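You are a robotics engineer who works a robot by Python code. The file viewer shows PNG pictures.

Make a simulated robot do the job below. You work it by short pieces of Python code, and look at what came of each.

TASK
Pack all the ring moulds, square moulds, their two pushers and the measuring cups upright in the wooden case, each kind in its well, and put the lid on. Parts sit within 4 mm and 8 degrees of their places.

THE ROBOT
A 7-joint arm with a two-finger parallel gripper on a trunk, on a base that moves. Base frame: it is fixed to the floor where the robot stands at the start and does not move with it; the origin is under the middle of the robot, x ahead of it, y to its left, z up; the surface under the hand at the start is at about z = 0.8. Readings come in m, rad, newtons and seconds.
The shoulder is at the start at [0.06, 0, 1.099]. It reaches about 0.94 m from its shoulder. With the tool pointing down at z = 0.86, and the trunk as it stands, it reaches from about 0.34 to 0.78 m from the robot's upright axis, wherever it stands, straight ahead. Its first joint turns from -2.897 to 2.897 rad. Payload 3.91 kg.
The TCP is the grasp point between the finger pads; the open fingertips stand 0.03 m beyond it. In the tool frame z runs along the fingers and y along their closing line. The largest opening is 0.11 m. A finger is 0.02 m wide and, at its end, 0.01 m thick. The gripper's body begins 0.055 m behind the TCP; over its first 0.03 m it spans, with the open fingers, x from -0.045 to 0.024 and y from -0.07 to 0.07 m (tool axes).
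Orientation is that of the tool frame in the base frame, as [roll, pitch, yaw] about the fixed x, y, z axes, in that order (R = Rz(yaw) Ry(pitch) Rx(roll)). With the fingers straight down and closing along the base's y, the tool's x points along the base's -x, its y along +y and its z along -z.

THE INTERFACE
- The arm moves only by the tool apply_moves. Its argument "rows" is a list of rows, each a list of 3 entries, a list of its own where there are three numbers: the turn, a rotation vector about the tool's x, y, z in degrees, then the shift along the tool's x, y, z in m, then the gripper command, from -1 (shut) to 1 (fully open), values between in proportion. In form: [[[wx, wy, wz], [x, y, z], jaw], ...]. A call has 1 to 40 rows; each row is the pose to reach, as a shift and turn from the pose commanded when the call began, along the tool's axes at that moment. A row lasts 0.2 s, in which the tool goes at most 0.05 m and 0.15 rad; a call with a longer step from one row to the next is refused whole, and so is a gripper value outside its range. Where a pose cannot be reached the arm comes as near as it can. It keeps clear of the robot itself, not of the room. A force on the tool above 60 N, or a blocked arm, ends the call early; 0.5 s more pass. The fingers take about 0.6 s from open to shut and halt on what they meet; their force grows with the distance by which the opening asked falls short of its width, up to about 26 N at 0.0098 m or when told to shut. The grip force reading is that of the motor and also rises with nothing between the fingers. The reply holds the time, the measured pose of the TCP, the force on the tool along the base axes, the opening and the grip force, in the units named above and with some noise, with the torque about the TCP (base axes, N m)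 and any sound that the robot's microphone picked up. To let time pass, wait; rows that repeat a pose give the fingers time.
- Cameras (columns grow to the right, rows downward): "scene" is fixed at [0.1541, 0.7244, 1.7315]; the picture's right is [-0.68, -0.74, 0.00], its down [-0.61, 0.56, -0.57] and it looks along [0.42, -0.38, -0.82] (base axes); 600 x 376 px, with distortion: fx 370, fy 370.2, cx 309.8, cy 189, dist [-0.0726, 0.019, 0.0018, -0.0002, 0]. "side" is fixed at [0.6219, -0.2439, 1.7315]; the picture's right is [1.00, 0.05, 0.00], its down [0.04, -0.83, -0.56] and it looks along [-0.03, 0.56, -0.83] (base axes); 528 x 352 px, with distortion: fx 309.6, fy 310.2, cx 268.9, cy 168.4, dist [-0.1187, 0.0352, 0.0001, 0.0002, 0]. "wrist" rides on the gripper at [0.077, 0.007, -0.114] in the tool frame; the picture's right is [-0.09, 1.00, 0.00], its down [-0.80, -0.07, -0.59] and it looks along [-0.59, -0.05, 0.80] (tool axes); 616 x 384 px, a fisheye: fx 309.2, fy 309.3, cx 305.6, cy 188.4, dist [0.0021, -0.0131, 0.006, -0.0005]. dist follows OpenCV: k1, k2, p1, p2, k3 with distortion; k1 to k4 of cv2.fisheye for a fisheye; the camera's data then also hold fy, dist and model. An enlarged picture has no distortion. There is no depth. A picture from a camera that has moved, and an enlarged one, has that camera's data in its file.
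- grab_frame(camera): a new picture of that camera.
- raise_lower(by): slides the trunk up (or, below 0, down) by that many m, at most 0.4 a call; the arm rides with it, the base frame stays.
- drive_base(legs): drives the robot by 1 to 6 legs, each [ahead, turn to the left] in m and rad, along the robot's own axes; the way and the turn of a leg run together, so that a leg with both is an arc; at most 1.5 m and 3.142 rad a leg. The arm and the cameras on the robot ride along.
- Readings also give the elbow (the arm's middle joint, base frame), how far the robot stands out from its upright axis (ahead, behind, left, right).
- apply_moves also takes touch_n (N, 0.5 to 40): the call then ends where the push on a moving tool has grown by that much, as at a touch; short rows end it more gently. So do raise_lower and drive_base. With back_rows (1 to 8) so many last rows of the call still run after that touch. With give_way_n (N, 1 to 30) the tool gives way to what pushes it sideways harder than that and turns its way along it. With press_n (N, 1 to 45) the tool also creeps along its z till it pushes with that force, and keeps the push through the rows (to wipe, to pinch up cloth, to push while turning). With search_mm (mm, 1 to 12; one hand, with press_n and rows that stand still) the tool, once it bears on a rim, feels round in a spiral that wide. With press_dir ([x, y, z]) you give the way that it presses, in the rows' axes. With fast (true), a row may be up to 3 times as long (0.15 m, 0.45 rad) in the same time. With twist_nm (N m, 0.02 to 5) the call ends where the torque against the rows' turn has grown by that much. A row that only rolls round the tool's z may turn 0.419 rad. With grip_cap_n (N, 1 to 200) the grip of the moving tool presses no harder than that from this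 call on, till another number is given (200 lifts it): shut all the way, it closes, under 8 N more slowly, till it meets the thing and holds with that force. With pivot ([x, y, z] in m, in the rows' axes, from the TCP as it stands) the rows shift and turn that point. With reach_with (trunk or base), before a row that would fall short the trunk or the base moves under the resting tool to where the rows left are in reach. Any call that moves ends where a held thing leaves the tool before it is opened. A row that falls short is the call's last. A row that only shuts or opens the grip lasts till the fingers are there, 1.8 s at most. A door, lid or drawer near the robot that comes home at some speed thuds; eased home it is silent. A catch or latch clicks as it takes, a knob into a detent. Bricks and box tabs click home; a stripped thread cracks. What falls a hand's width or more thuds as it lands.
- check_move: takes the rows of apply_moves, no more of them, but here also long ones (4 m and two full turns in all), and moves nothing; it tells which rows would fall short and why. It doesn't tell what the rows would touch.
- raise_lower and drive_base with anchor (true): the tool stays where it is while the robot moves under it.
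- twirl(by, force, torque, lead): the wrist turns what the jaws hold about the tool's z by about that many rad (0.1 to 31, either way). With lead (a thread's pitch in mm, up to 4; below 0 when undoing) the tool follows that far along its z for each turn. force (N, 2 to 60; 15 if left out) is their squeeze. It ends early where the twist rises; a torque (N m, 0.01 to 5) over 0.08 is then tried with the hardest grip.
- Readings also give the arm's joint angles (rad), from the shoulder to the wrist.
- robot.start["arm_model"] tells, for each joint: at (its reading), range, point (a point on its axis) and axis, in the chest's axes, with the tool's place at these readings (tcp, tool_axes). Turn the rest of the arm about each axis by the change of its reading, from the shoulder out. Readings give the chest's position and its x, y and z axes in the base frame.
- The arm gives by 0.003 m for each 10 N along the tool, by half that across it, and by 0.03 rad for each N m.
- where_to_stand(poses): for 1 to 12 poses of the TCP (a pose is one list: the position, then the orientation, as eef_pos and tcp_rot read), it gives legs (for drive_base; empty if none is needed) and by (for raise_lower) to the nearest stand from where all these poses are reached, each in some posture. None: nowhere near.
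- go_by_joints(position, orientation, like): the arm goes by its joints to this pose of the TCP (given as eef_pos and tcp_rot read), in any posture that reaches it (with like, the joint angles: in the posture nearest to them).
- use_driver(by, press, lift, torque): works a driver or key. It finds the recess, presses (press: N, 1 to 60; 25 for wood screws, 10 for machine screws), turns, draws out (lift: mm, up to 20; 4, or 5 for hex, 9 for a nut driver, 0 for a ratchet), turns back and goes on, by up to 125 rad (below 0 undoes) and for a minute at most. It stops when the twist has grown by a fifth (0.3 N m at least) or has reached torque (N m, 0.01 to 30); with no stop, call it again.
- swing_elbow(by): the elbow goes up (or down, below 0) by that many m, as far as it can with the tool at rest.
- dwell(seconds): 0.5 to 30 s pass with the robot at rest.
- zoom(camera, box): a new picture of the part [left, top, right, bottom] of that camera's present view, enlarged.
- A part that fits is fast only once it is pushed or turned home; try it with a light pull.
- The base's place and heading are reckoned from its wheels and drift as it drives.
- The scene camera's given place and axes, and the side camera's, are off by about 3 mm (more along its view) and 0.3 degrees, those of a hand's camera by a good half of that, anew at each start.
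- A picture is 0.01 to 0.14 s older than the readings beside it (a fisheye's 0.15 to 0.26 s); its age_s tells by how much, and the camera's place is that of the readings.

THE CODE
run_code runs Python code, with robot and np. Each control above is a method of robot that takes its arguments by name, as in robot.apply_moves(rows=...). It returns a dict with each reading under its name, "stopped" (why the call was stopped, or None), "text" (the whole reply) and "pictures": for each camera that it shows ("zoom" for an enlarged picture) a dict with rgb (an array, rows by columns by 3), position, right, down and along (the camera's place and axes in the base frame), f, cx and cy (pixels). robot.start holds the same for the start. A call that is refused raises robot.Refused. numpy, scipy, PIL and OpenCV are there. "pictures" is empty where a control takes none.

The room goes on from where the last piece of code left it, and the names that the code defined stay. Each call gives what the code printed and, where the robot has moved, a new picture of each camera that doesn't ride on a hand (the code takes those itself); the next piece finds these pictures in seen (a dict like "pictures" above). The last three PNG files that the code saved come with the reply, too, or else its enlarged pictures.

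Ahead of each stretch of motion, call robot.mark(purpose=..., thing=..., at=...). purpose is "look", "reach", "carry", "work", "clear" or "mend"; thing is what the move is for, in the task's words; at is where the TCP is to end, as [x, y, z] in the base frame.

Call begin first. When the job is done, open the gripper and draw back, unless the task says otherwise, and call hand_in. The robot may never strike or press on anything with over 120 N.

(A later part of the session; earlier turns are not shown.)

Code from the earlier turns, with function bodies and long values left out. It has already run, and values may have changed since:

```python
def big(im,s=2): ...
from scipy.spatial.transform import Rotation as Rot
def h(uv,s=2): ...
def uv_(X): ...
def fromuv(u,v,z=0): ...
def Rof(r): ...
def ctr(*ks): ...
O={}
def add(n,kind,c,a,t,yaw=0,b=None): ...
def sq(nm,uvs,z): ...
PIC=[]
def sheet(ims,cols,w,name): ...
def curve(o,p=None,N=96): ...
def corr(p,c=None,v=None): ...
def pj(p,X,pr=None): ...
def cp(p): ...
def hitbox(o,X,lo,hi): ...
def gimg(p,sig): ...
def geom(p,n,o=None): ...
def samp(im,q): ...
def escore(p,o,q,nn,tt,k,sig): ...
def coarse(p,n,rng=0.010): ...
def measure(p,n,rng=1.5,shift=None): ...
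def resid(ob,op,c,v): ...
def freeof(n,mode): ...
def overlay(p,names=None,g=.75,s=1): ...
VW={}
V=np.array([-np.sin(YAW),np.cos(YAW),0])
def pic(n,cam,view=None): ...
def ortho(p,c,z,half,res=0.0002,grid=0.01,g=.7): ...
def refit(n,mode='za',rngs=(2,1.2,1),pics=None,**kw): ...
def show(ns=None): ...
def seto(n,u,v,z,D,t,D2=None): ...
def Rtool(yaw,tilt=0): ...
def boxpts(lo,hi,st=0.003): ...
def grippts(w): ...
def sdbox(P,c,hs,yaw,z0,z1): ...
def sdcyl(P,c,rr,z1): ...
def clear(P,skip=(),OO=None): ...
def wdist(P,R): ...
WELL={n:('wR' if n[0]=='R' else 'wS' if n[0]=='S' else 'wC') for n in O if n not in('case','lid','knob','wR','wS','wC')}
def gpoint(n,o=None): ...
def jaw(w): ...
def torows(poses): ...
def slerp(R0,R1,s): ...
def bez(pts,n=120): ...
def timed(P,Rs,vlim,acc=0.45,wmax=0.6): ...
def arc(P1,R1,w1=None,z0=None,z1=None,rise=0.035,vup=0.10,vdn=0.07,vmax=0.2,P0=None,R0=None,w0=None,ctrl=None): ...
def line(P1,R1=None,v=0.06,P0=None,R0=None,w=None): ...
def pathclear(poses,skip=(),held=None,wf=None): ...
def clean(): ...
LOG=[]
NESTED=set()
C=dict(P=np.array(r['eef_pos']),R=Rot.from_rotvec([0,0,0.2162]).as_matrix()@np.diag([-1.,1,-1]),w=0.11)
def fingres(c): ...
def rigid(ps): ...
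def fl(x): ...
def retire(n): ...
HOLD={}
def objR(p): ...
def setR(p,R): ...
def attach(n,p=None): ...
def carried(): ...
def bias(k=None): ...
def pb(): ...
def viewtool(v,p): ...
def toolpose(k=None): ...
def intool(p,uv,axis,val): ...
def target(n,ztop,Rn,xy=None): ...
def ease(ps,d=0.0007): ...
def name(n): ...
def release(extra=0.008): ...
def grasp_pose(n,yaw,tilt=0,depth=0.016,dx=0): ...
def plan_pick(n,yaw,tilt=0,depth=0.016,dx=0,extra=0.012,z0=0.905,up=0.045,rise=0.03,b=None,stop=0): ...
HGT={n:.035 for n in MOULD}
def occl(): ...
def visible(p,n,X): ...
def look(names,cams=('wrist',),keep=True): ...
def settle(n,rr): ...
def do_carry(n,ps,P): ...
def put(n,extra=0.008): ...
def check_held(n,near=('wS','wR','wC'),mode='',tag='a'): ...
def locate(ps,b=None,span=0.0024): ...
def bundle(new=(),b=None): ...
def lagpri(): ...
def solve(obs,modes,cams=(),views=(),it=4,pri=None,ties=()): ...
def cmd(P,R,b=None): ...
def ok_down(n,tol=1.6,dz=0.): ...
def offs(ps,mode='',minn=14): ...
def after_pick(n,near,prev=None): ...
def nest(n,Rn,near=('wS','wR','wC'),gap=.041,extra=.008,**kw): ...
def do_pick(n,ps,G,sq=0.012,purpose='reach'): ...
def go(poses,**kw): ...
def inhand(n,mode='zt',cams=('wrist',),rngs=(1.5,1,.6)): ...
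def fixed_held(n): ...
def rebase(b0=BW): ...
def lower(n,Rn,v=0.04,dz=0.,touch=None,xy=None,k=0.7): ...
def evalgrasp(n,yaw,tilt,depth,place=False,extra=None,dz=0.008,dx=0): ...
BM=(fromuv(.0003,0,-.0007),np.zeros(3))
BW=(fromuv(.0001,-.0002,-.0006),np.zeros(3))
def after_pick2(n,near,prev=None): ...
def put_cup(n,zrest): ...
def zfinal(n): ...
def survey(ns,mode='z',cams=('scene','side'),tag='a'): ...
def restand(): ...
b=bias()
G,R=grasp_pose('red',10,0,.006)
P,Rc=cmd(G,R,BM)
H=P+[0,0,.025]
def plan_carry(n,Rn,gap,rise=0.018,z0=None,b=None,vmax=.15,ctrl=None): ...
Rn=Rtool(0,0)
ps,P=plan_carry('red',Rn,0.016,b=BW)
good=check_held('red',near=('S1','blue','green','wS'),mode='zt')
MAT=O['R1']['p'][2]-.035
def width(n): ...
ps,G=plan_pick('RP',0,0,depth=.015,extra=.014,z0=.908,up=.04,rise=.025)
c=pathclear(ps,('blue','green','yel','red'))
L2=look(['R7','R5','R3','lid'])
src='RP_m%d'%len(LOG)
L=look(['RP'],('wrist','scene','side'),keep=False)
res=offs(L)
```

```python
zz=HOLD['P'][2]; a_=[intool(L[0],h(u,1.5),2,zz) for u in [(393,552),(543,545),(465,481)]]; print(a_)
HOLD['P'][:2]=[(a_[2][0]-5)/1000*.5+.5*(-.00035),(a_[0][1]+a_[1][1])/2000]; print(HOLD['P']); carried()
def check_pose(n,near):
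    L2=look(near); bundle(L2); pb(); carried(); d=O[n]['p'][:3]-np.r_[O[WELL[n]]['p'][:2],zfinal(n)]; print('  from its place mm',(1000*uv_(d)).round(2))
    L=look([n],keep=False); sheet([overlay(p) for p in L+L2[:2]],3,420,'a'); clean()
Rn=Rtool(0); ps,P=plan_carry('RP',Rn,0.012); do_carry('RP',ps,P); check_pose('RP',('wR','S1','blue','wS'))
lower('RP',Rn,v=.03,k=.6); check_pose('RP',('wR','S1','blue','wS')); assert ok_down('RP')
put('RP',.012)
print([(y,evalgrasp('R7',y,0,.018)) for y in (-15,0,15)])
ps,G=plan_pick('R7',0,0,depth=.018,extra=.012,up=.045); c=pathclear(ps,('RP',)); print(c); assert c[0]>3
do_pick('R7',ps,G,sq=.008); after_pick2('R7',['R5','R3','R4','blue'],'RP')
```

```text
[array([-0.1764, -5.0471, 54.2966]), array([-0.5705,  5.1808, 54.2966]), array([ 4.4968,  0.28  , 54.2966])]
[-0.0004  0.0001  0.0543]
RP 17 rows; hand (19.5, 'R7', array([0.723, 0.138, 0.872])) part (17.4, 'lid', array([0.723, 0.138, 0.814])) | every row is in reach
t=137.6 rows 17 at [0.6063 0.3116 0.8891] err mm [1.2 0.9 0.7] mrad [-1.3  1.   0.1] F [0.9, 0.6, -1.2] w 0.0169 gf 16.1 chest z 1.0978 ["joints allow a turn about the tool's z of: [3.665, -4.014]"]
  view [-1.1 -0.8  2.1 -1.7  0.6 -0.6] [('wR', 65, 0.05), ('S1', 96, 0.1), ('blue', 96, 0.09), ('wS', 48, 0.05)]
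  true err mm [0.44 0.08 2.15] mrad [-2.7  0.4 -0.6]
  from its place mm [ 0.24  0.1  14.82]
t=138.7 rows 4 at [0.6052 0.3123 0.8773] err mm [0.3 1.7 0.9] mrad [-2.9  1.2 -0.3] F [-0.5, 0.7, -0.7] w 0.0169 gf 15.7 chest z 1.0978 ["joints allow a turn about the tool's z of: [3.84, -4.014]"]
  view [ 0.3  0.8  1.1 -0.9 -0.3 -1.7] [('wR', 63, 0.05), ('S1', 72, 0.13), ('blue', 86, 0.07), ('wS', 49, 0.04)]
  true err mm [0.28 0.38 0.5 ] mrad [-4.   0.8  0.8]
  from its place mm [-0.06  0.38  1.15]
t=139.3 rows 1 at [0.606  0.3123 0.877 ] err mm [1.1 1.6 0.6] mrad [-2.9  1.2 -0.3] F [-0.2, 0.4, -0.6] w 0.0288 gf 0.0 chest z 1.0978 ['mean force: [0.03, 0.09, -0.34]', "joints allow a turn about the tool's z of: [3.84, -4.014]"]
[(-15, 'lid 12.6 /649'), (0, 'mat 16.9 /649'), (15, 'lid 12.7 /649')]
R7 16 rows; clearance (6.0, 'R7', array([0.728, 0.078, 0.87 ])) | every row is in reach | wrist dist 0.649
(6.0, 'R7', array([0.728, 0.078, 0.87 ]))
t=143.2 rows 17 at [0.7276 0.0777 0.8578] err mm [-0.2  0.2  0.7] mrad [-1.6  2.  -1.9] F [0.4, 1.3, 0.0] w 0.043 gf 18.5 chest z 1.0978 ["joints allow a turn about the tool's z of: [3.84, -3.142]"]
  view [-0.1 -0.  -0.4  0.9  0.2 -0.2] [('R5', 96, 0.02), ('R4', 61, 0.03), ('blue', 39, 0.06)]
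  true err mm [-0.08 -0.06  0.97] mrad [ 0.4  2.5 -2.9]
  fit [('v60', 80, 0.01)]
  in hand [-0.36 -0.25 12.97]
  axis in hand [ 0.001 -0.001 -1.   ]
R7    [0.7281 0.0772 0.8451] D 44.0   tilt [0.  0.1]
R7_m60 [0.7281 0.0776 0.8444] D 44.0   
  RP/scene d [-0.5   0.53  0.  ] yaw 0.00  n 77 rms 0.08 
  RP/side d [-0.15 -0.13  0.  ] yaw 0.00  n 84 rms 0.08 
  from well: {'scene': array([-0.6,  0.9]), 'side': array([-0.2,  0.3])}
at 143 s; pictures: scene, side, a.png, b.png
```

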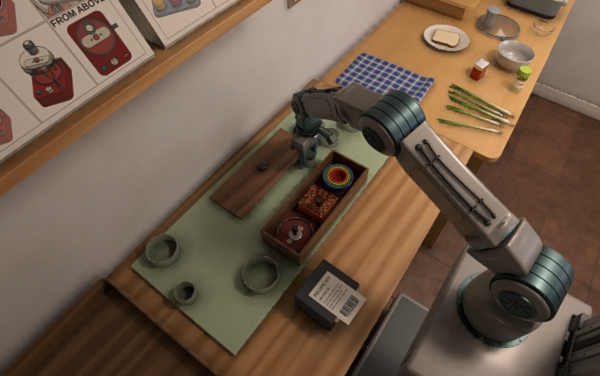

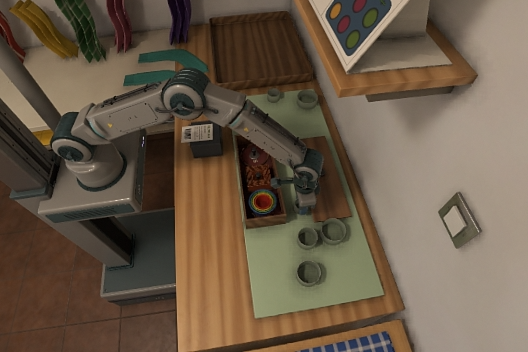

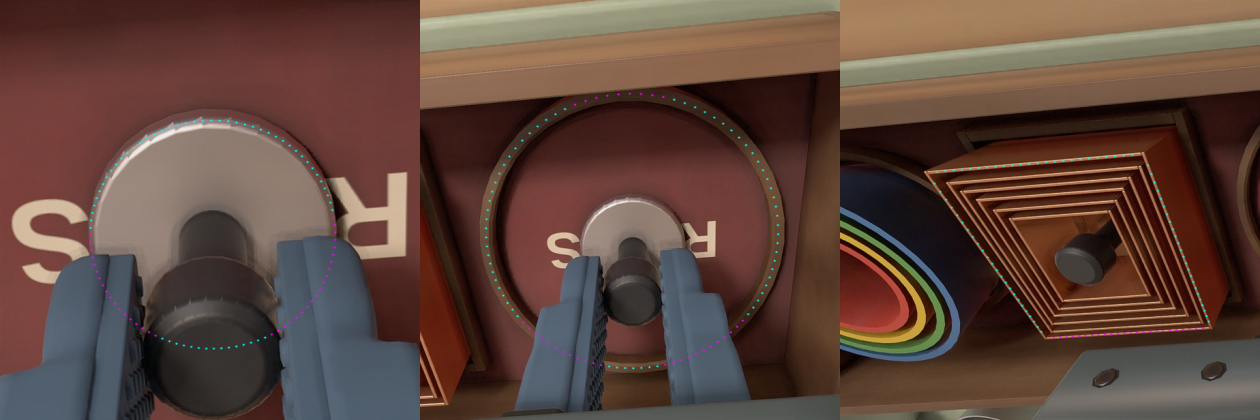

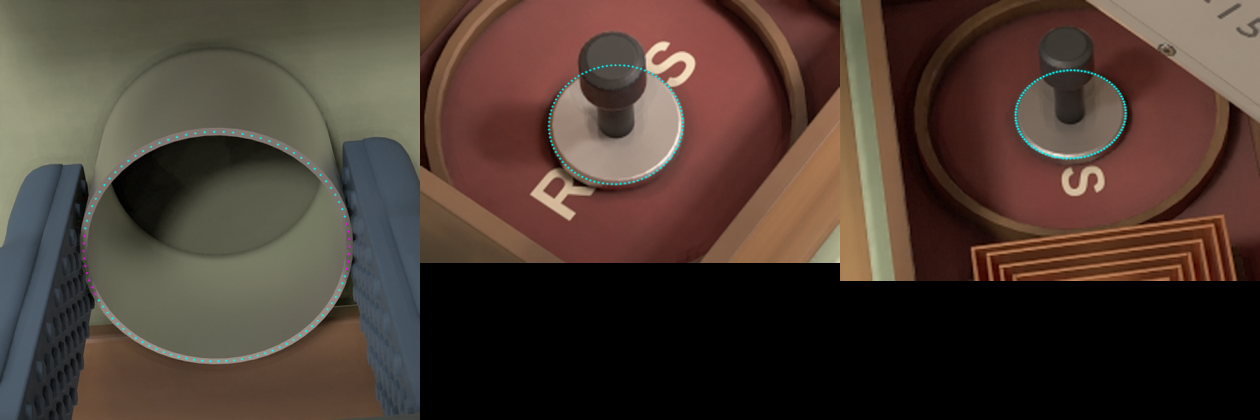

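```python
NEAR=('wR','S1','blue','wS')
def nest(n,Rn,gap=.041,extra=.008,k=.65,**kw):
    ps,P=plan_carry(n,Rn,gap,**kw); do_carry(n,ps,P); good=check_held(n,NEAR,mode='zt')
    d=O[n]['p'][:2]-O[WELL[n]]['p'][:2]; assert good and np.hypot(*d)<.003 and np.degrees(abs(O[n]['p'][6:]).max())<1.5
    lower(n,Rn,k=k); good=check_held(n,NEAR,mode='zt'); assert ok_down(n)
    put(n,extra)
BW=(fromuv(.0002,0,-.0006),np.zeros(3)); BM=(fromuv(.0001,0,-.0002),np.zeros(3))
nest('R7',Rtool(5),gap=.012)
print([(y,evalgrasp('R6',y,0,.018,dx=.003)) for y in (0,10,20,30)])
ps,G=plan_pick('R6',15,0,depth=.018,dx=.003,extra=.012,up=.04); c=pathclear(ps,('R7',)); print(c); assert c[0]>3
do_pick('R6',ps,G,sq=.008); after_pick2('R6',['R2','R1'],'R7')
```

```text
R7 19 rows; hand (13.7, 'RP', array([0.605, 0.311, 0.884])) part (9.6, 'lid', array([0.728, 0.077, 0.83 ])) | every row is in reach
t=147.4 rows 19 at [0.6049 0.3103 0.8785] err mm [-0.2 -0.3  0.5] mrad [-0.  -0.3 -7.2] F [-0.5, -0.3, -1.0] w 0.0433 gf 15.9 chest z 1.0976 ["joints allow a turn about the tool's z of: [3.84, -3.84]"]
  view [ 0.9  0.2  0.4 -0.2  0.2  0.3] [('wR', 52, 0.06), ('S1', 96, 0.05), ('blue', 73, 0.1), ('wS', 46, 0.06)]
  true err mm [ 0.62  0.43 -0.24] mrad [ 0.4  1.9 -8.7]
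  in hand [-0.42 -0.16 13.14]
  in-hand change [-0.07  0.09  0.17] n 81 rms 0.00
  from its place mm [ 0.47  0.53 12.2 ] yaw -6.83 tilt [0.05 0.04]
t=148.3 rows 3 at [0.6048 0.3117 0.8677] err mm [0.1 1.5 1.5] mrad [ 2.1 -0.3 -3.9] F [0.8, 0.7, 0.2] w 0.0433 gf 15.2 chest z 1.0976 ["joints allow a turn about the tool's z of: [3.84, -3.84]"]
  view [-0.7  0.  -0.7 -1.2 -0.   0.1] [('wR', 61, 0.07), ('S1', 96, 0.09), ('blue', 64, 0.08), ('wS', 46, 0.06)]
  true err mm [ 0.69 -0.16  0.63] mrad [ 1.5  2.5 -5.4]
  in hand [-0.39 -0.13 13.03]
  in-hand change [ 0.04  0.03 -0.11] n 81 rms 0.00
  from its place mm [ 0.13 -0.3   1.34] yaw -6.32 tilt [0.06 0.09]
t=149.0 rows 1 at [0.6048 0.3117 0.8672] err mm [0.1 1.5 1. ] mrad [ 2.1 -0.3 -3.9] F [-0.3, 0.0, -1.3] w 0.0512 gf 0.1 chest z 1.0976 ['mean force: [-0.03, 0.2, 0.08]', "joints allow a turn about the tool's z of: [3.84, -3.84]"]
[(0, 'mat 17.0 /715'), (10, 'mat 17.0 /715'), (20, 'mat 17.0 /715'), (30, 'mat 17.0 /715')]
R6 17 rows; clearance (3.3, 'R7', array([0.605, 0.31 , 0.871])) | every row is in reach | wrist dist 0.715
(6.0, 'R6', array([0.723, 0.605, 0.87 ]))
t=153.1 rows 18 at [0.7243 0.6057 0.8559] err mm [ 1.   0.3 -0.8] mrad [-2.4 -4.8 -3.7] F [-0.1, 0.4, 0.0] w 0.0504 gf 16.2 chest z 1.0977 ["joints allow a turn about the tool's z of: [2.967, -3.316]"]
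  view [ 0.1  0.6  0.  -0.2 -0.3 -0.1] [('R1', 40, 0.07)]
  true err mm [ 0.95  0.61 -0.24] mrad [-0.9 -1.8 -2.7]
  fit [('v64', 78, 0.01)]
  in hand [-1.67 -0.19 11.25]
  axis in hand [-0.003 -0.004 -1.   ]
R6    [0.7259 0.6063 0.8452] D 52.0   tilt [0.1 0.1]
R6_m64 [0.7263 0.6062 0.8445] D 52.0   
  R7/scene d [ 0.19 -0.03  0.  ] yaw 0.00  n 84 rms 0.03 
  R7/side d [0.28 0.11 0.  ] yaw 0.00  n 96 rms 0.02 
  from well: {'scene': array([ 0.3, -0.3]), 'side': array([ 0.4, -0.2])}
at 153 s; pictures: scene, side, a.png, b.png
```

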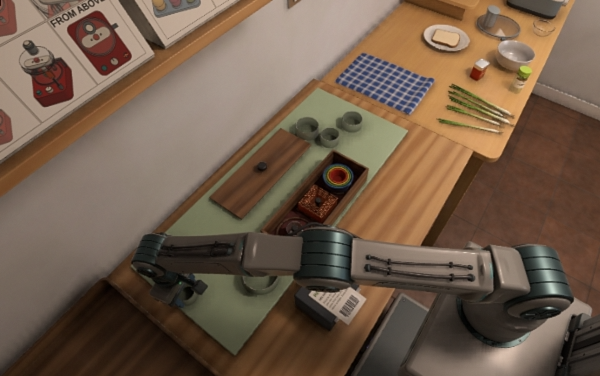

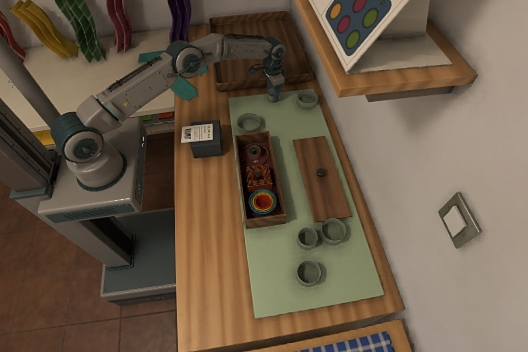

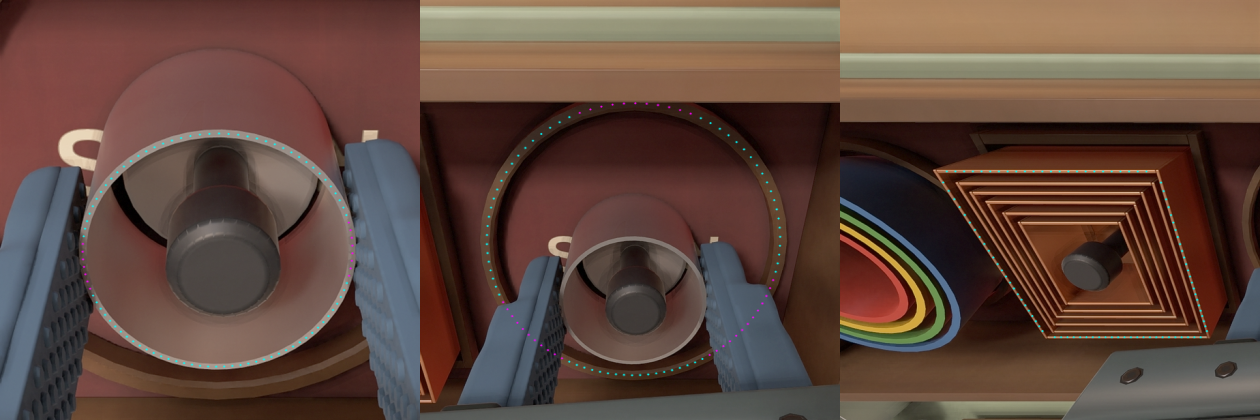

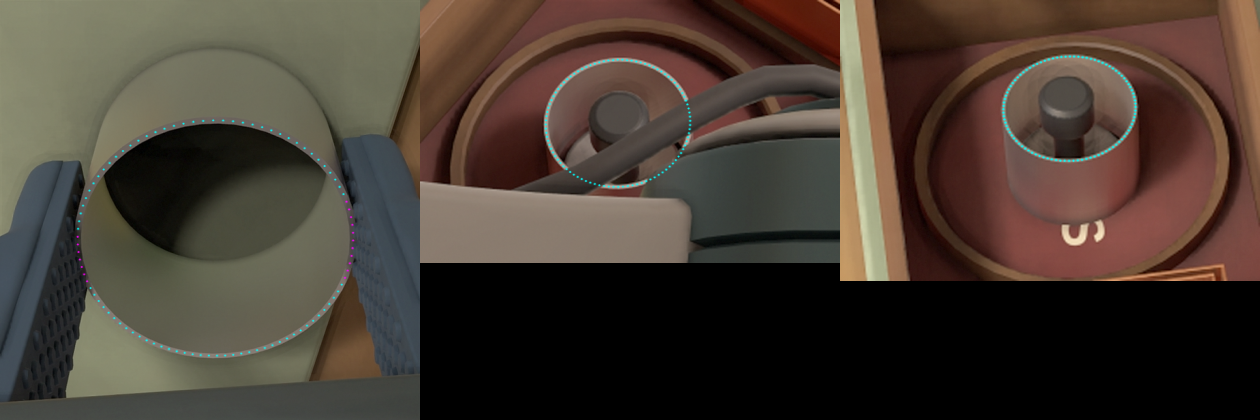

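```python
z=C['P'][2]
ctrl=lambda B:[C['P']+[0,0,.022],fromuv(.74,.47,z+.005),fromuv(.70,.42,z+.11),B+[0,0,.045]]
ps,P=plan_carry('R6',Rtool(5),.041,z0=.004,ctrl=ctrl,vmax=.13); print(np.array([uv_(q[0]) for q in ps]).round(3))
```

```text
R6 18 rows; hand (22.9, 'case', array([0.604, 0.31 , 0.905])) part (15.7, 'case', array([0.675, 0.402, 0.904])) | every row is in reach
[[0.724 0.602 0.865]
 [0.725 0.582 0.871]
 [0.724 0.557 0.877]
 [0.722 0.533 0.883]
 [0.718 0.51  0.891]
 [0.712 0.487 0.9  ]
 [0.705 0.465 0.909]
 [0.696 0.444 0.917]
 [0.686 0.423 0.926]
 [0.674 0.402 0.933]
 [0.66  0.382 0.939]
 [0.646 0.362 0.943]
 [0.631 0.342 0.944]
 [0.615 0.324 0.939]
 [0.605 0.311 0.925]
 [0.604 0.31  0.912]
 [0.604 0.31  0.906]
 [0.604 0.31  0.905]]
at 153 s; pictures: scene, side
```

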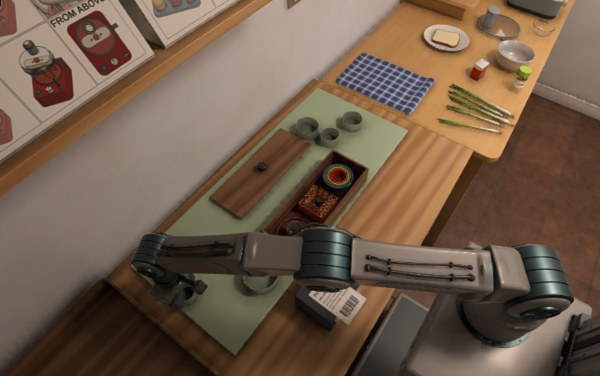

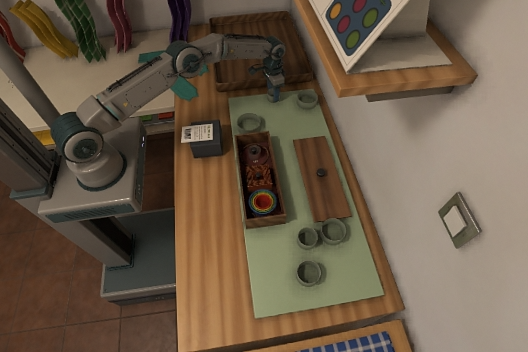

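```python
def finish(n,Rn,ps,P,extra=.008,k=.65):
    do_carry(n,ps,P); good=check_held(n,NEAR,mode='zt')
    d=O[n]['p'][:2]-O[WELL[n]]['p'][:2]; assert good and np.hypot(*d)<.003 and np.degrees(abs(O[n]['p'][6:]).max())<1.5
    lower(n,Rn,k=k); good=check_held(n,NEAR,mode='zt'); assert ok_down(n)
    put(n,extra)
finish('R6',Rtool(5),ps,P)
print([(y,evalgrasp('R5',y,0,.018)) for y in (-30,-15,0,15)])
ps,G=plan_pick('R5',0,0,depth=.018,extra=.012,up=.04); c=pathclear(ps,('R6',)); print(c); assert c[0]>3
do_pick('R5',ps,G,sq=.008); after_pick2('R5',['R4','R3','blue','lid'],'R6')
```

```text
t=156.9 rows 18 at [0.6042 0.3122 0.9067] err mm [0.5 1.9 1.4] mrad [ 1.8  1.9 -0.2] F [-0.1, 0.3, -0.9] w 0.0508 gf 16.5 chest z 1.0974 ["joints allow a turn about the tool's z of: [3.84, -3.84]"]
  view [ 0.2  0.3  2.4 -1.3 -0.4 -0.5] [('wR', 49, 0.04), ('S1', 93, 0.03), ('blue', 96, 0.05), ('wS', 45, 0.07)]
  true err mm [ 0.04 -0.23  2.58] mrad [ 1.2  4.4 -1.4]
  in hand [-1.74 -0.17 11.36]
  in-hand change [-0.07  0.02  0.11] n 66 rms 0.02
  from its place mm [-0.15 -0.19 44.06] yaw -21.43 tilt [0.1  0.19]
t=158.8 rows 7 at [0.6042 0.3121 0.865 ] err mm [0.5 1.5 0.6] mrad [-4.  -0.5 -2.1] F [0.6, 0.3, -1.0] w 0.0508 gf 16.7 chest z 1.0974 ["joints allow a turn about the tool's z of: [3.84, -3.84]"]
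  view [ 0.5  0.4  0.3 -0.3 -0.3 -0.2] [('wR', 50, 0.07), ('S1', 76, 0.04), ('blue', 63, 0.06), ('wS', 43, 0.09)]
  true err mm [0.37 0.54 0.27] mrad [-4.5  1.  -2.6]
  in hand [-1.78 -0.2  11.46]
  in-hand change [-0.04 -0.03  0.1 ] n 80 rms 0.00
  from its place mm [0.35 0.71 0.78] yaw -21.45 tilt [-0.29 -0.18]
t=159.3 rows 1 at [0.6044 0.3122 0.8649] err mm [0.6 1.6 0.5] mrad [-4.  -0.5 -2.1] F [0.5, -1.1, 0.0] w 0.0584 gf 0.1 chest z 1.0974 ['mean force: [0.13, 0.18, -0.38]', "joints allow a turn about the tool's z of: [3.84, -3.84]"]
[(-30, 'mat 16.9 /685'), (-15, 'mat 16.9 /685'), (0, 'mat 16.9 /685'), (15, 'mat 16.9 /685')]
R5 19 rows; clearance (3.1, 'R6', array([0.604, 0.311, 0.869])) | every row is in reach | wrist dist 0.685
(6.0, 'R5', array([ 0.724, -0.037,  0.869]))
t=163.8 rows 20 at [ 0.7226 -0.0365  0.8578] err mm [-1.   0.7  1.2] mrad [1.6 4.  2.1] F [0.9, 1.8, 1.3] w 0.0593 gf 20.1 chest z 1.0973 ["joints allow a turn about the tool's z of: [3.84, -2.793]"]
  view [ 1.1  0.2  0.1  0.7  0.1 -0.3] [('R4', 96, 0.03), ('blue', 43, 0.06), ('lid', 43, 0.79)]
  true err mm [-0.79 -0.05  0.42] mrad [1.1 7.5 0.4]
  fit [('v68', 71, 0.01)]
  in hand [-0.87 -0.22 12.26]
  axis in hand [ 0.004  0.    -1.   ]
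R5    [ 0.7236 -0.0374  0.8448] D 60.0   tilt [0.  0.2]
R5_m68 [ 0.7236 -0.0372  0.8444] D 60.0   
  R6/scene d [-0.81 -0.89  0.  ] yaw 0.00  n 96 rms 0.03 
  R6/side d [ 1.35 -1.86  0.  ] yaw 0.00  n 33 rms 0.14 POOR
  from well: {'scene': array([-0.4, -0.2])}
at 164 s; pictures: scene, side, a.png, b.png
```

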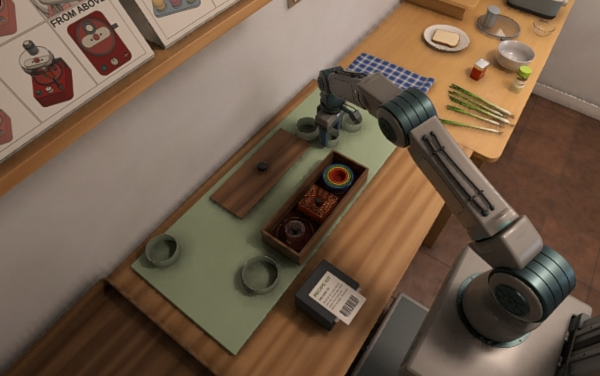

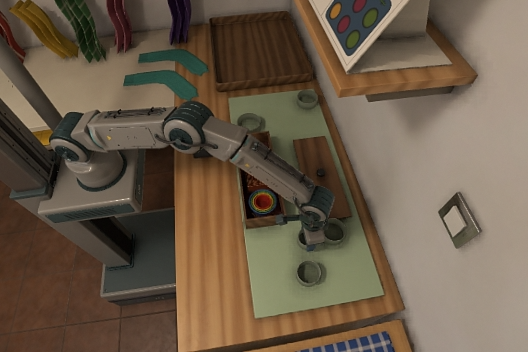

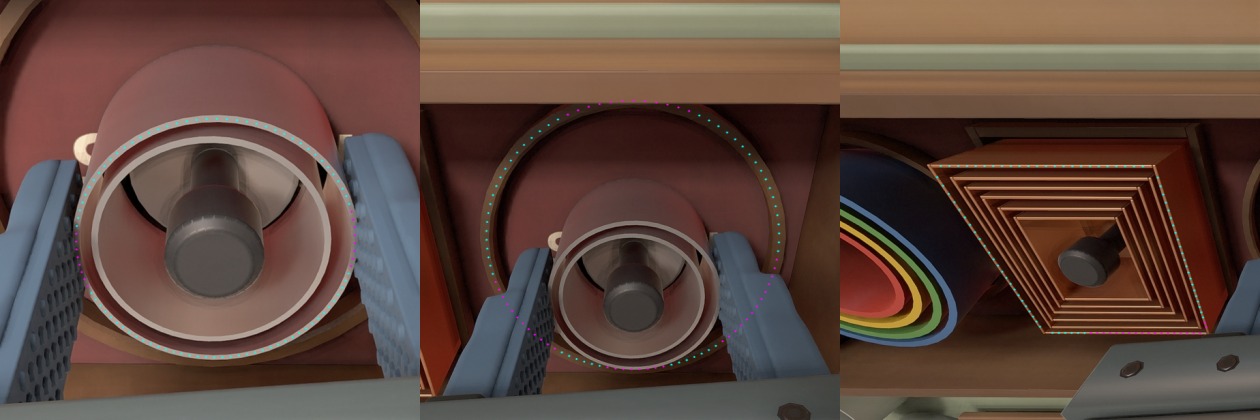

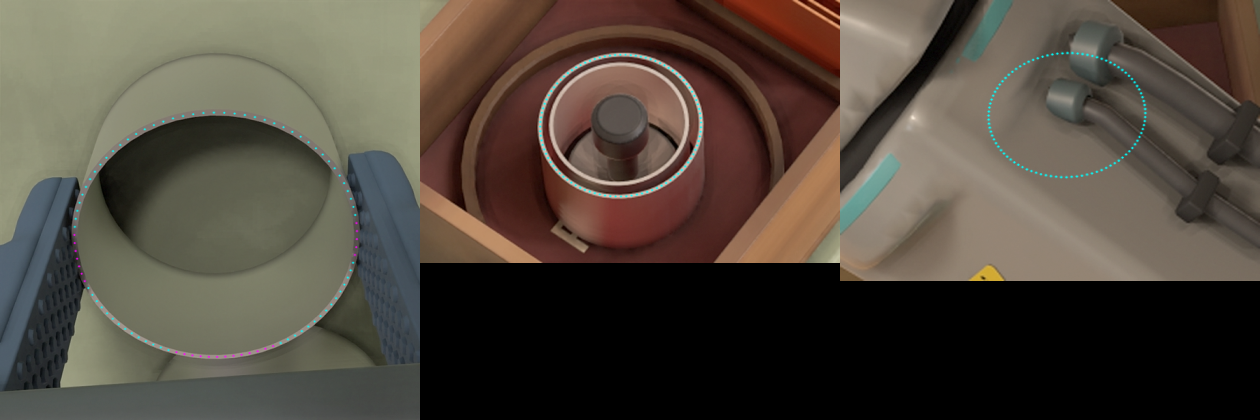

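```python
nest('R5',Rtool(0))
print('place',[(y,evalgrasp('R4',y,0,.018,True,extra=.007)) for y in (-45,-35,-25,-10,0,10)])
print('pick',[(y,evalgrasp('R4',y,0,.018,dx=.003)) for y in (-35,-25,-10,0)])
print('R3 place',[(y,evalgrasp('R3',y,0,.018,True,extra=.007)) for y in (-50,-45,-40,-35,-30,30,35,40,45)])
ps,G=plan_pick('R4',-30,0,depth=.018,dx=.003,extra=.012,up=.04); c=pathclear(ps,('R5',)); print(c); assert c[0]>3
do_pick('R4',ps,G,sq=.008); after_pick2('R4',['R3','blue','green','case'],'R5')
```

```text
R5 20 rows; hand (19.9, 'case', array([0.605, 0.31 , 0.906])) part (16.5, 'R3', array([ 0.725, -0.037,  0.83 ])) | every row is in reach
t=168.2 rows 20 at [0.6061 0.311  0.9065] err mm [1.5 0.6 0.2] mrad [1.5 0.  2.1] F [0.4, -0.7, -0.6] w 0.0592 gf 16.5 chest z 1.0975 ["joints allow a turn about the tool's z of: [3.665, -4.014]"]
  view [ 0.8 -0.6  0.1 -0.7 -0.2 -0.6] [('wR', 50, 0.04), ('S1', 83, 0.04), ('blue', 96, 0.05), ('wS', 42, 0.04)]
  true err mm [ 0.12 -0.44  0.75] mrad [-0.6  2.7  0.3]
  in hand [-0.89 -0.2  12.39]
  in-hand change [-0.03  0.01  0.13] n 76 rms 0.02
  from its place mm [-0.07 -0.46 42.21] yaw -11.51 tilt [-0.05  0.09]
t=169.8 rows 7 at [0.6054 0.3121 0.8656] err mm [0.7 1.2 0.2] mrad [1.2 0.8 2.3] F [-0.2, -0.4, -0.6] w 0.0592 gf 16.2 chest z 1.0975 ["joints allow a turn about the tool's z of: [3.84, -4.014]"]
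  view [ 1.7  0.2  1.1 -0.7 -0.6  0.8] [('wR', 46, 0.07), ('S1', 60, 0.04), ('blue', 69, 0.06), ('wS', 38, 0.05)]
  true err mm [0.44 0.25 0.78] mrad [-1.6  3.8  1.2]
  in hand [-0.92 -0.17 12.35]
  in-hand change [-0.03  0.04 -0.04] n 64 rms 0.02
  from its place mm [0.33 0.65 1.41] yaw -11.47 tilt [-0.09  0.09]
t=170.4 rows 1 at [0.6056 0.3122 0.8659] err mm [1.  1.4 0.5] mrad [ 0.2  2.8 -4.7] F [-0.1, 1.4, -0.3] w 0.0672 gf 0.0 chest z 1.0975 ['mean force: [0.07, -0.12, -0.5]', "joints allow a turn about the tool's z of: [3.84, -4.014]"]
place [(-45, 'R5 6.8'), (-35, 'R5 6.8'), (-25, 'case 5.0'), (-10, 'case 3.4'), (0, 'case 4.4'), (10, 'case 3.4')]
pick [(-35, 'mat 17.0 /714'), (-25, 'mat 17.0 /714'), (-10, 'mat 17.0 /715'), (0, 'mat 17.0 /715')]
R3 place [(-50, 'case 6.4'), (-45, 'case 9.2'), (-40, 'case 7.2'), (-35, 'case 4.9'), (-30, 'case 2.9'), (30, 'case 3.0'), (35, 'case 5.0'), (40, 'case 7.4'), (45, 'case 9.0')]
R4 21 rows; clearance (3.5, 'R5', array([0.605, 0.311, 0.87 ])) | every row is in reach | wrist dist 0.714
(6.0, 'R4', array([ 0.7  , -0.141,  0.87 ]))
t=175.3 rows 22 at [ 0.6995 -0.1412  0.8586] err mm [-0.2 -0.1  2. ] mrad [-2.2  1.3 -4.5] F [-0.2, 0.2, -0.1] w 0.0667 gf 16.9 chest z 1.098 ["joints allow a turn about the tool's z of: [3.316, -2.967]"]
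  view [ 0.3  0.1 -0.  -0.3  0.3 -0.2] [('R3', 56, 0.04)]
  true err mm [-0.33 -1.68  0.62] mrad [-2.2  3.1 -5.1]
  fit [('v72', 63, 0.02)]
  in hand [-2.86 -0.26 12.41]
  axis in hand [-0.001  0.001 -1.   ]
R4    [ 0.7017 -0.1445  0.8448] D 68.0   tilt [-0.2  0.2]
R4_m72 [ 0.7024 -0.1426  0.8444] D 68.0   
  R5/scene d [-0.29 -0.34  0.  ] yaw 0.00  n 96 rms 0.03 
  R5/side d [-0.11 -0.08  0.  ] yaw 0.00  n 96 rms 0.03 
  from well: {'scene': array([0. , 0.3]), 'side': array([0.2, 0.6])}
at 175 s; pictures: scene, side, a.png, b.png
```

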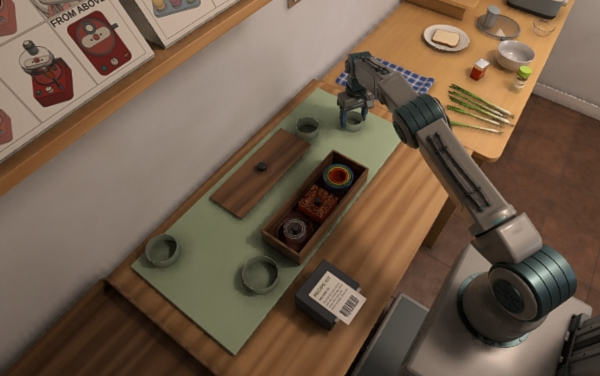

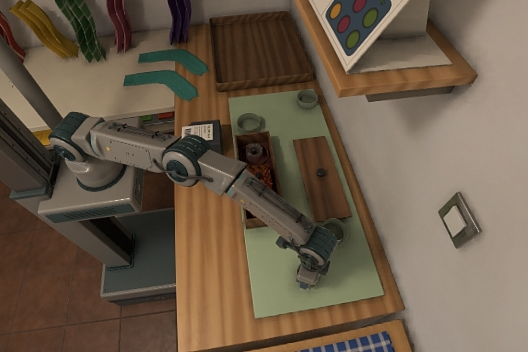

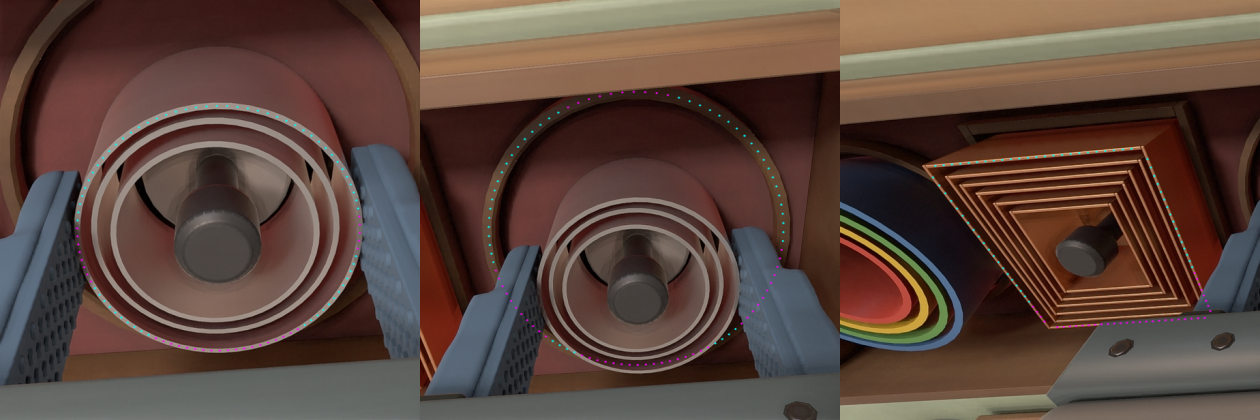

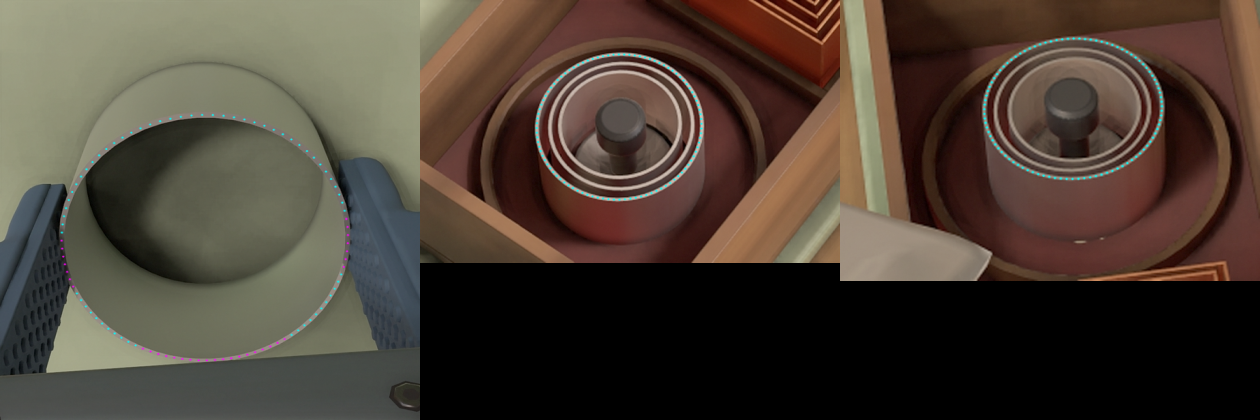

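```python
z=C['P'][2]
ctrl=lambda B:[C['P']+[0,0,.022],fromuv(.70,-.06,z+.05),fromuv(.69,-.03,z+.15),B+[0,0,.04]]
Rn=Rtool(-40); ps,P=plan_carry('R4',Rn,.041,z0=.004,ctrl=ctrl,vmax=.15); print(np.array([uv_(q[0]) for q in ps]).round(3)[::2])
finish('R4',Rn,ps,P)
print('pick',[(y,t,evalgrasp('R3',y,t,.012)) for y in (-45,-40,-30) for t in (12,14)])
```

```text
R4 21 rows; hand (18.2, 'case', array([0.603, 0.312, 0.906])) part (20.7, 'case', array([ 0.682, -0.002,  0.909])) | every row is in reach
[[ 0.7   -0.139  0.866]
 [ 0.697 -0.098  0.897]
 [ 0.689 -0.046  0.924]
 [ 0.678  0.008  0.942]
 [ 0.665  0.065  0.953]
 [ 0.651  0.122  0.958]
 [ 0.637  0.179  0.957]
 [ 0.623  0.235  0.951]
 [ 0.609  0.29   0.937]
 [ 0.603  0.312  0.913]
 [ 0.603  0.312  0.906]]
t=179.9 rows 21 at [0.6041 0.3129 0.907 ] err mm [0.8 0.5 0.5] mrad [-1.8  3.4  4. ] F [0.3, -0.2, -1.7] w 0.0667 gf 16.9 chest z 1.0979 ["joints allow a turn about the tool's z of: [2.967, -4.712]"]
  view [ 0.4 -0.  -0.1  0.1 -0.7  0.4] [('wR', 69, 0.08), ('S1', 28, 0.07), ('wS', 27, 0.14)]
  true err mm [0.1  0.04 0.22] mrad [-0.2  2.2  3. ]
  in hand [-2.86 -0.12 12.44]
  in-hand change [0.   0.14 0.03] n 62 rms 0.02
  from its place mm [-0.03  0.12 41.78] yaw -21.04 tilt [-0.06  0.11]
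t=181.5 rows 7 at [0.6035 0.312  0.8674] err mm [ 0.2 -0.3  1.9] mrad [-1.5  4.  -5. ] F [0.1, 0.0, 0.0] w 0.0667 gf 16.9 chest z 1.0979 ["joints allow a turn about the tool's z of: [3.142, -4.712]"]
  view [-0.9  0.8  0.5  0.   0.2  0.6] [('wR', 45, 0.07), ('wS', 25, 0.04)]
  true err mm [0.84 0.01 1.51] mrad [-1.4  6.  -3.4]
  in hand [-2.84 -0.2  12.52]
  in-hand change [ 0.02 -0.08  0.08] n 65 rms 0.01
  from its place mm [0.6  0.08 2.02] yaw -21.51 tilt [-0.15  0.24]
t=182.1 rows 1 at [0.6035 0.3122 0.867 ] err mm [ 0.2 -0.2  1.5] mrad [-1.5  4.  -5. ] F [0.5, 0.1, -0.3] w 0.0747 gf 0.1 chest z 1.0979 ['mean force: [0.54, -0.35, -0.1]', "joints allow a turn about the tool's z of: [3.142, -4.712]"]
pick [(-45, 12, 'lid 9.5 /716'), (-45, 14, 'lid 9.2 /709'), (-40, 12, 'lid 9.4 /714'), (-40, 14, 'lid 9.2 /707'), (-30, 12, 'lid 9.4 /712'), (-30, 14, 'lid 9.2 /705')]
at 182 s; pictures: scene, side, a.png
```

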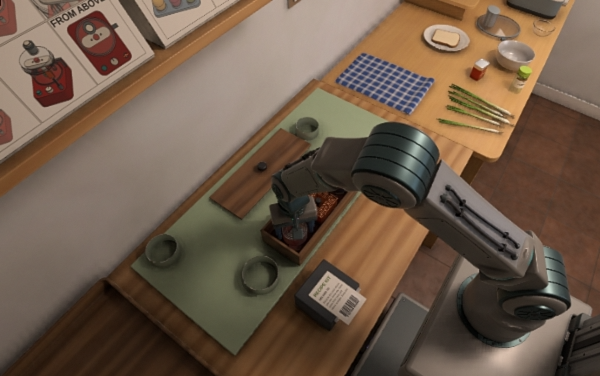

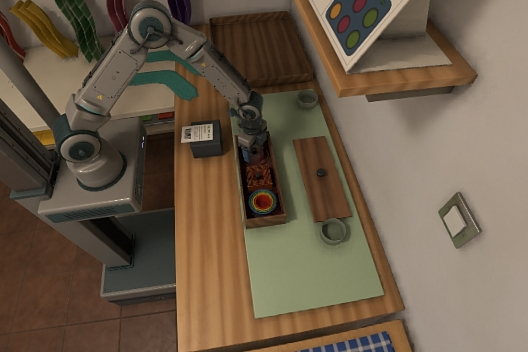

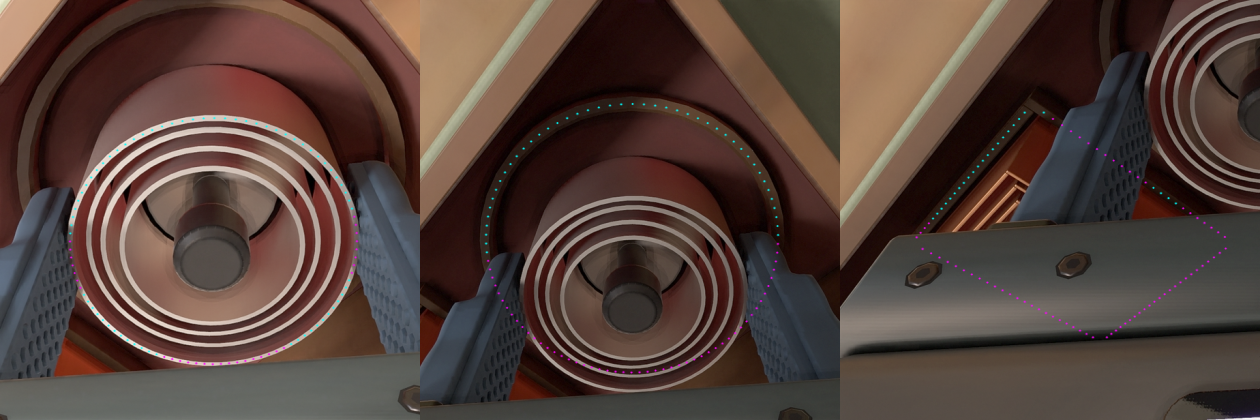

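```python
def draw_near(n,yaw,tilt,dest,yaw2,depth=.013,prev=None,near=()):
    ps,G=plan_pick(n,yaw,tilt,depth=depth,extra=.012,up=.04,z0=.912); c=pathclear(ps,(prev,)); print(c); assert c[0]>3
    do_pick(n,ps,G,sq=.007); retire(n); src=n+'_m%d'%len(LOG); O[n]['p'][:]=O[src]['p']; L=inhand(n); HOLD['src']=src
    Pt,Rt=toolpose(); d=np.r_[dest[:2]-O[n]['p'][:2],0]; R2_=Rot.from_rotvec([0,0,np.radians(yaw2-yaw)]).as_matrix()@C['R']
    P1=C['P']+d+C['R']@HOLD['P']-R2_@HOLD['P']
    ps=ease(arc(P1,R2_,vmax=.09,ctrl=[C['P']+d*.04+[0,0,.005],P1-d*.04+[0,0,.005]])); print('draw',len(ps),pathclear(ps,(n,),wf=width(n)),robot.check_move(rows=torows(ps))['text'])
    robot.mark(purpose='carry',thing=name(n),at=fl(P1)); go(ps)
    L2=look(near); 
    if L2: bundle(L2,BM)
    carried(); L1=inhand(n); show([n]); sheet([overlay(L1[0])],1,450,'a'); clean()
draw_near('R3',-42,12,fromuv(.728,-.05),-42,prev='R4',near=('blue','case','green'))
```

```text
R3 20 rows; clearance (3.1, 'R4', array([0.603, 0.312, 0.87 ])) | every row is in reach | wrist dist 0.715
(5.9, 'R3', array([ 0.805, -0.025,  0.868]))
t=186.8 rows 21 at [ 0.8037 -0.0269  0.8612] err mm [-1.5 -1.4 -0. ] mrad [ 2.1  0.  -4.7] F [-0.2, 0.0, -0.2] w 0.0754 gf 16.7 chest z 1.0973 ["joints allow a turn about the tool's z of: [2.793, -3.491]"]
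  fit [('v76', 86, 0.02)]
  in hand [ 0.14 -0.21 16.95]
  axis in hand [-0.204  0.005 -0.979]
draw 7 (13.3, 'lid', array([ 0.801, -0.027,  0.862])) every row is in reach
t=188.5 rows 7 at [ 0.7269 -0.0469  0.8626] err mm [0.2 0.5 1.4] mrad [ 1.5 -0.7 -4.7] F [0.0, -0.7, -1.6] w 0.0754 gf 17.4 chest z 1.0984 ["joints allow a turn about the tool's z of: [3.316, -3.84]"]
  view [ 0.3  1.  -1.1 -0.1 -0.2 -0.8] [('case', 21, 0.41)]
  fit [('v77', 87, 0.01)]
  in hand [ 0.16 -0.18 16.97]
  axis in hand [-0.204  0.004 -0.979]
R3    [ 0.7288 -0.0496  0.8434] D 76.1   tilt [-0.1 -0. ]
at 189 s; pictures: scene, side, a.png
```

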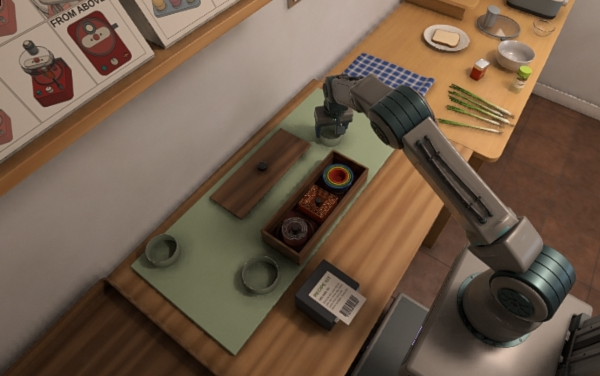

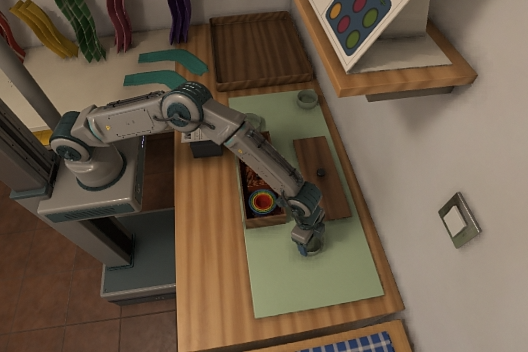

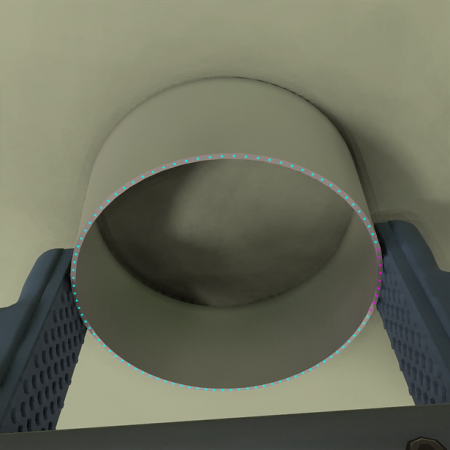

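```python
PIC[:]=[p for p in PIC if p['view']!='v77']; VW.pop('v77',None)
def regrip(n,yaw,depth=.018):
    Pc=C['P']+BM[0]+C['R']@HOLD['P']; O[n]['p'][:2]=(O[n]['p'][:2]+Pc[:2])/2; src=HOLD['src']; O[n]['p'][2]=O[src]['p'][2]; O[n]['p'][6:]=0; HOLD.clear()
    G,R=grasp_pose(n,yaw,0,depth); P,Rc=cmd(G,R,BM); w=width(n)+.009
    k=max(2,int(np.ceil(np.linalg.norm(Rot.from_matrix(C['R'].T@Rc).as_rotvec())/.09))); ss=[3*x**2-2*x**3 for x in np.arange(1,k+2)/(k+1)]
    piv=G+R[:,2]*.02-BM[0]; h0=C['R'].T@(piv-C['P']); h1=Rc.T@(piv-P)
    ps=[(C['P'],C['R'],w)]+[(piv-slerp(C['R'],Rc,s)@(h0+s*(h1-h0)),slerp(C['R'],Rc,s),w) for s in ss]; ps=ease(ps)
    print(len(ps),pathclear(ps)); do_pick(n,ps,G,sq=.008)
    L=inhand(n); HOLD['src']=src; show([n]); sheet([overlay(L[0])],1,450,'b'); clean()
regrip('R3',-42)
L3=look(['R4'],('scene','side'),keep=False); rr=offs(L3,minn=70); settle('R4',rr); print({k[1]:(1000*uv_(np.r_[v[:2]-O['wR']['p'][:2],0]))[:2].round(1) for k,v in rr.items()}); clean()
```

```text
6 (4.3, 'R3', array([ 0.727, -0.047,  0.861]))
t=190.6 rows 7 at [ 0.7279 -0.0499  0.8557] err mm [-0.9 -0.3 -0.9] mrad [-0.2 -1.1 -6.1] F [0.4, 0.2, 0.0] w 0.0754 gf 18.2 chest z 1.0984 ["joints allow a turn about the tool's z of: [3.142, -3.491]"]
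  fit [('v78', 67, 0.02)]
  in hand [ 0.63 -0.33 12.09]
  axis in hand [-0.001  0.001 -1.   ]
R3    [ 0.7277 -0.0499  0.8447] D 76.1   tilt [ 0. -0.]
  R4/scene d [-0.27  0.16  0.  ] yaw 0.00  n 96 rms 0.06 
  R4/side d [-1.78  2.95  0.  ] yaw 0.00  n 35 rms 0.16 POOR
{'scene': array([0.4, 0.2])}
at 191 s; pictures: scene, side, b.png
```

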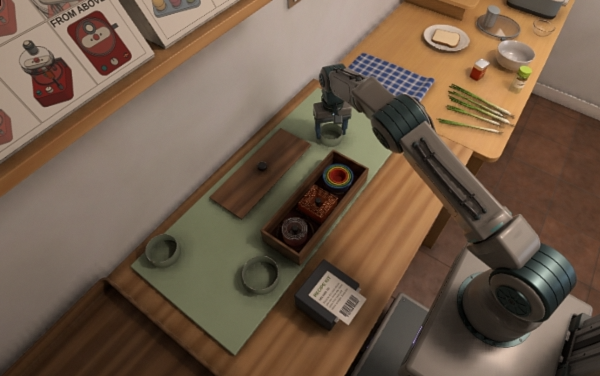

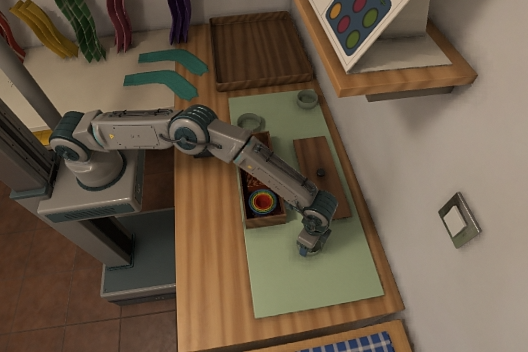

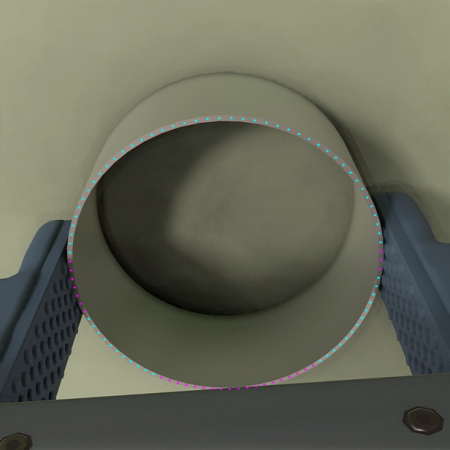

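```python
NEAR=('wR','S1','wS','case')
Rn=Rtool(-45); ps,P=plan_carry('R3',Rn,.041); 
NEAR=('wR','S1','wS')
finish('R3',Rn,ps,P,extra=.007)
print('pick',[(y,t,evalgrasp('R2',y,t,.013)) for y in (15,22,30,40) for t in (28,30)])
print('R2 place',[(y,evalgrasp('R2',y,0,.016,True,extra=.006)) for y in (-45,40,43,45,48)])
print('R1 place',[(y,d,evalgrasp('R1',y,0,d,True,extra=.005)) for y in (43,45,47) for d in (.012,.018)])
print('R1 pick',[(y,evalgrasp('R1',y,0,.016)) for y in (20,30,45,60)])
```

```text
R3 21 rows; hand (17.9, 'case', array([0.606, 0.31 , 0.906])) part (16.6, 'case', array([0.705, 0.019, 0.905])) | every row is in reach
t=195.1 rows 21 at [0.6054 0.3107 0.9062] err mm [-0.6  0.6  0.1] mrad [-3.7  1.1 -4.7] F [0.1, 0.4, -0.8] w 0.0754 gf 16.3 chest z 1.096 ["joints allow a turn about the tool's z of: [2.967, -4.712]"]
  view [ 0.3  1.   1.4  0.3 -0.1 -0. ] [('wR', 61, 0.05)]
  true err mm [0.56 0.39 1.66] mrad [-1.7  4.1 -4.8]
  in hand [ 0.63 -0.2  12.11]
  in-hand change [-0.    0.12  0.02] n 66 rms 0.02
  from its place mm [ 0.43  0.46 43.25] yaw -14.43 tilt [-0.12  0.17]
t=196.7 rows 7 at [0.6065 0.311  0.8653] err mm [0.9 1.3 0.2] mrad [-0.2  2.8 -1.8] F [-0.8, -0.4, -1.2] w 0.0754 gf 16.1 chest z 1.096 ["joints allow a turn about the tool's z of: [2.967, -4.712]"]
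  view [ 0.2  0.3 -0.6  0.1 -0.  -0. ] [('wR', 44, 0.05)]
  true err mm [ 0.73 -0.01 -0.32] mrad [ 1.5  3.8 -3.1]
  in hand [ 0.65 -0.2  12.1 ]
  in-hand change [ 0.01  0.   -0.01] n 68 rms 0.02
  from its place mm [ 0.3  -0.13  0.29] yaw -14.16 tilt [0.08 0.09]
t=197.3 rows 1 at [0.6066 0.3112 0.8651] err mm [ 1.   1.4 -0. ] mrad [-0.2  2.8 -1.8] F [0.0, -0.2, 0.6] w 0.0825 gf 0.1 chest z 1.096 ['mean force: [0.05, 0.15, -0.25]', "joints allow a turn about the tool's z of: [2.967, -4.712]"]
pick [(15, 28, 'mat 18.8 /718'), (15, 30, 'mat 18.7 /711'), (22, 28, 'mat 18.8 /717'), (22, 30, 'mat 18.7 /710'), (30, 28, 'mat 18.8 /718'), (30, 30, 'mat 18.7 /712'), (40, 28, 'mat 18.8 /723'), (40, 30, 'mat 18.7 /717')]
R2 place [(-45, 'case 6.7'), (40, 'case 4.7'), (43, 'case 6.5'), (45, 'case 6.5'), (48, 'case 4.7')]
R1 place [(43, 0.012, 'case 3.9'), (43, 0.018, 'case 3.9'), (45, 0.012, 'case 4.0'), (45, 0.018, 'case 4.0'), (47, 0.012, 'case 2.7'), (47, 0.018, 'case 2.7')]
R1 pick [(20, 'case 14.8 /543'), (30, 'case 18.3 /543'), (45, 'mat 19.0 /543'), (60, 'mat 19.0 /543')]
at 197 s; pictures: scene, side, a.png
```

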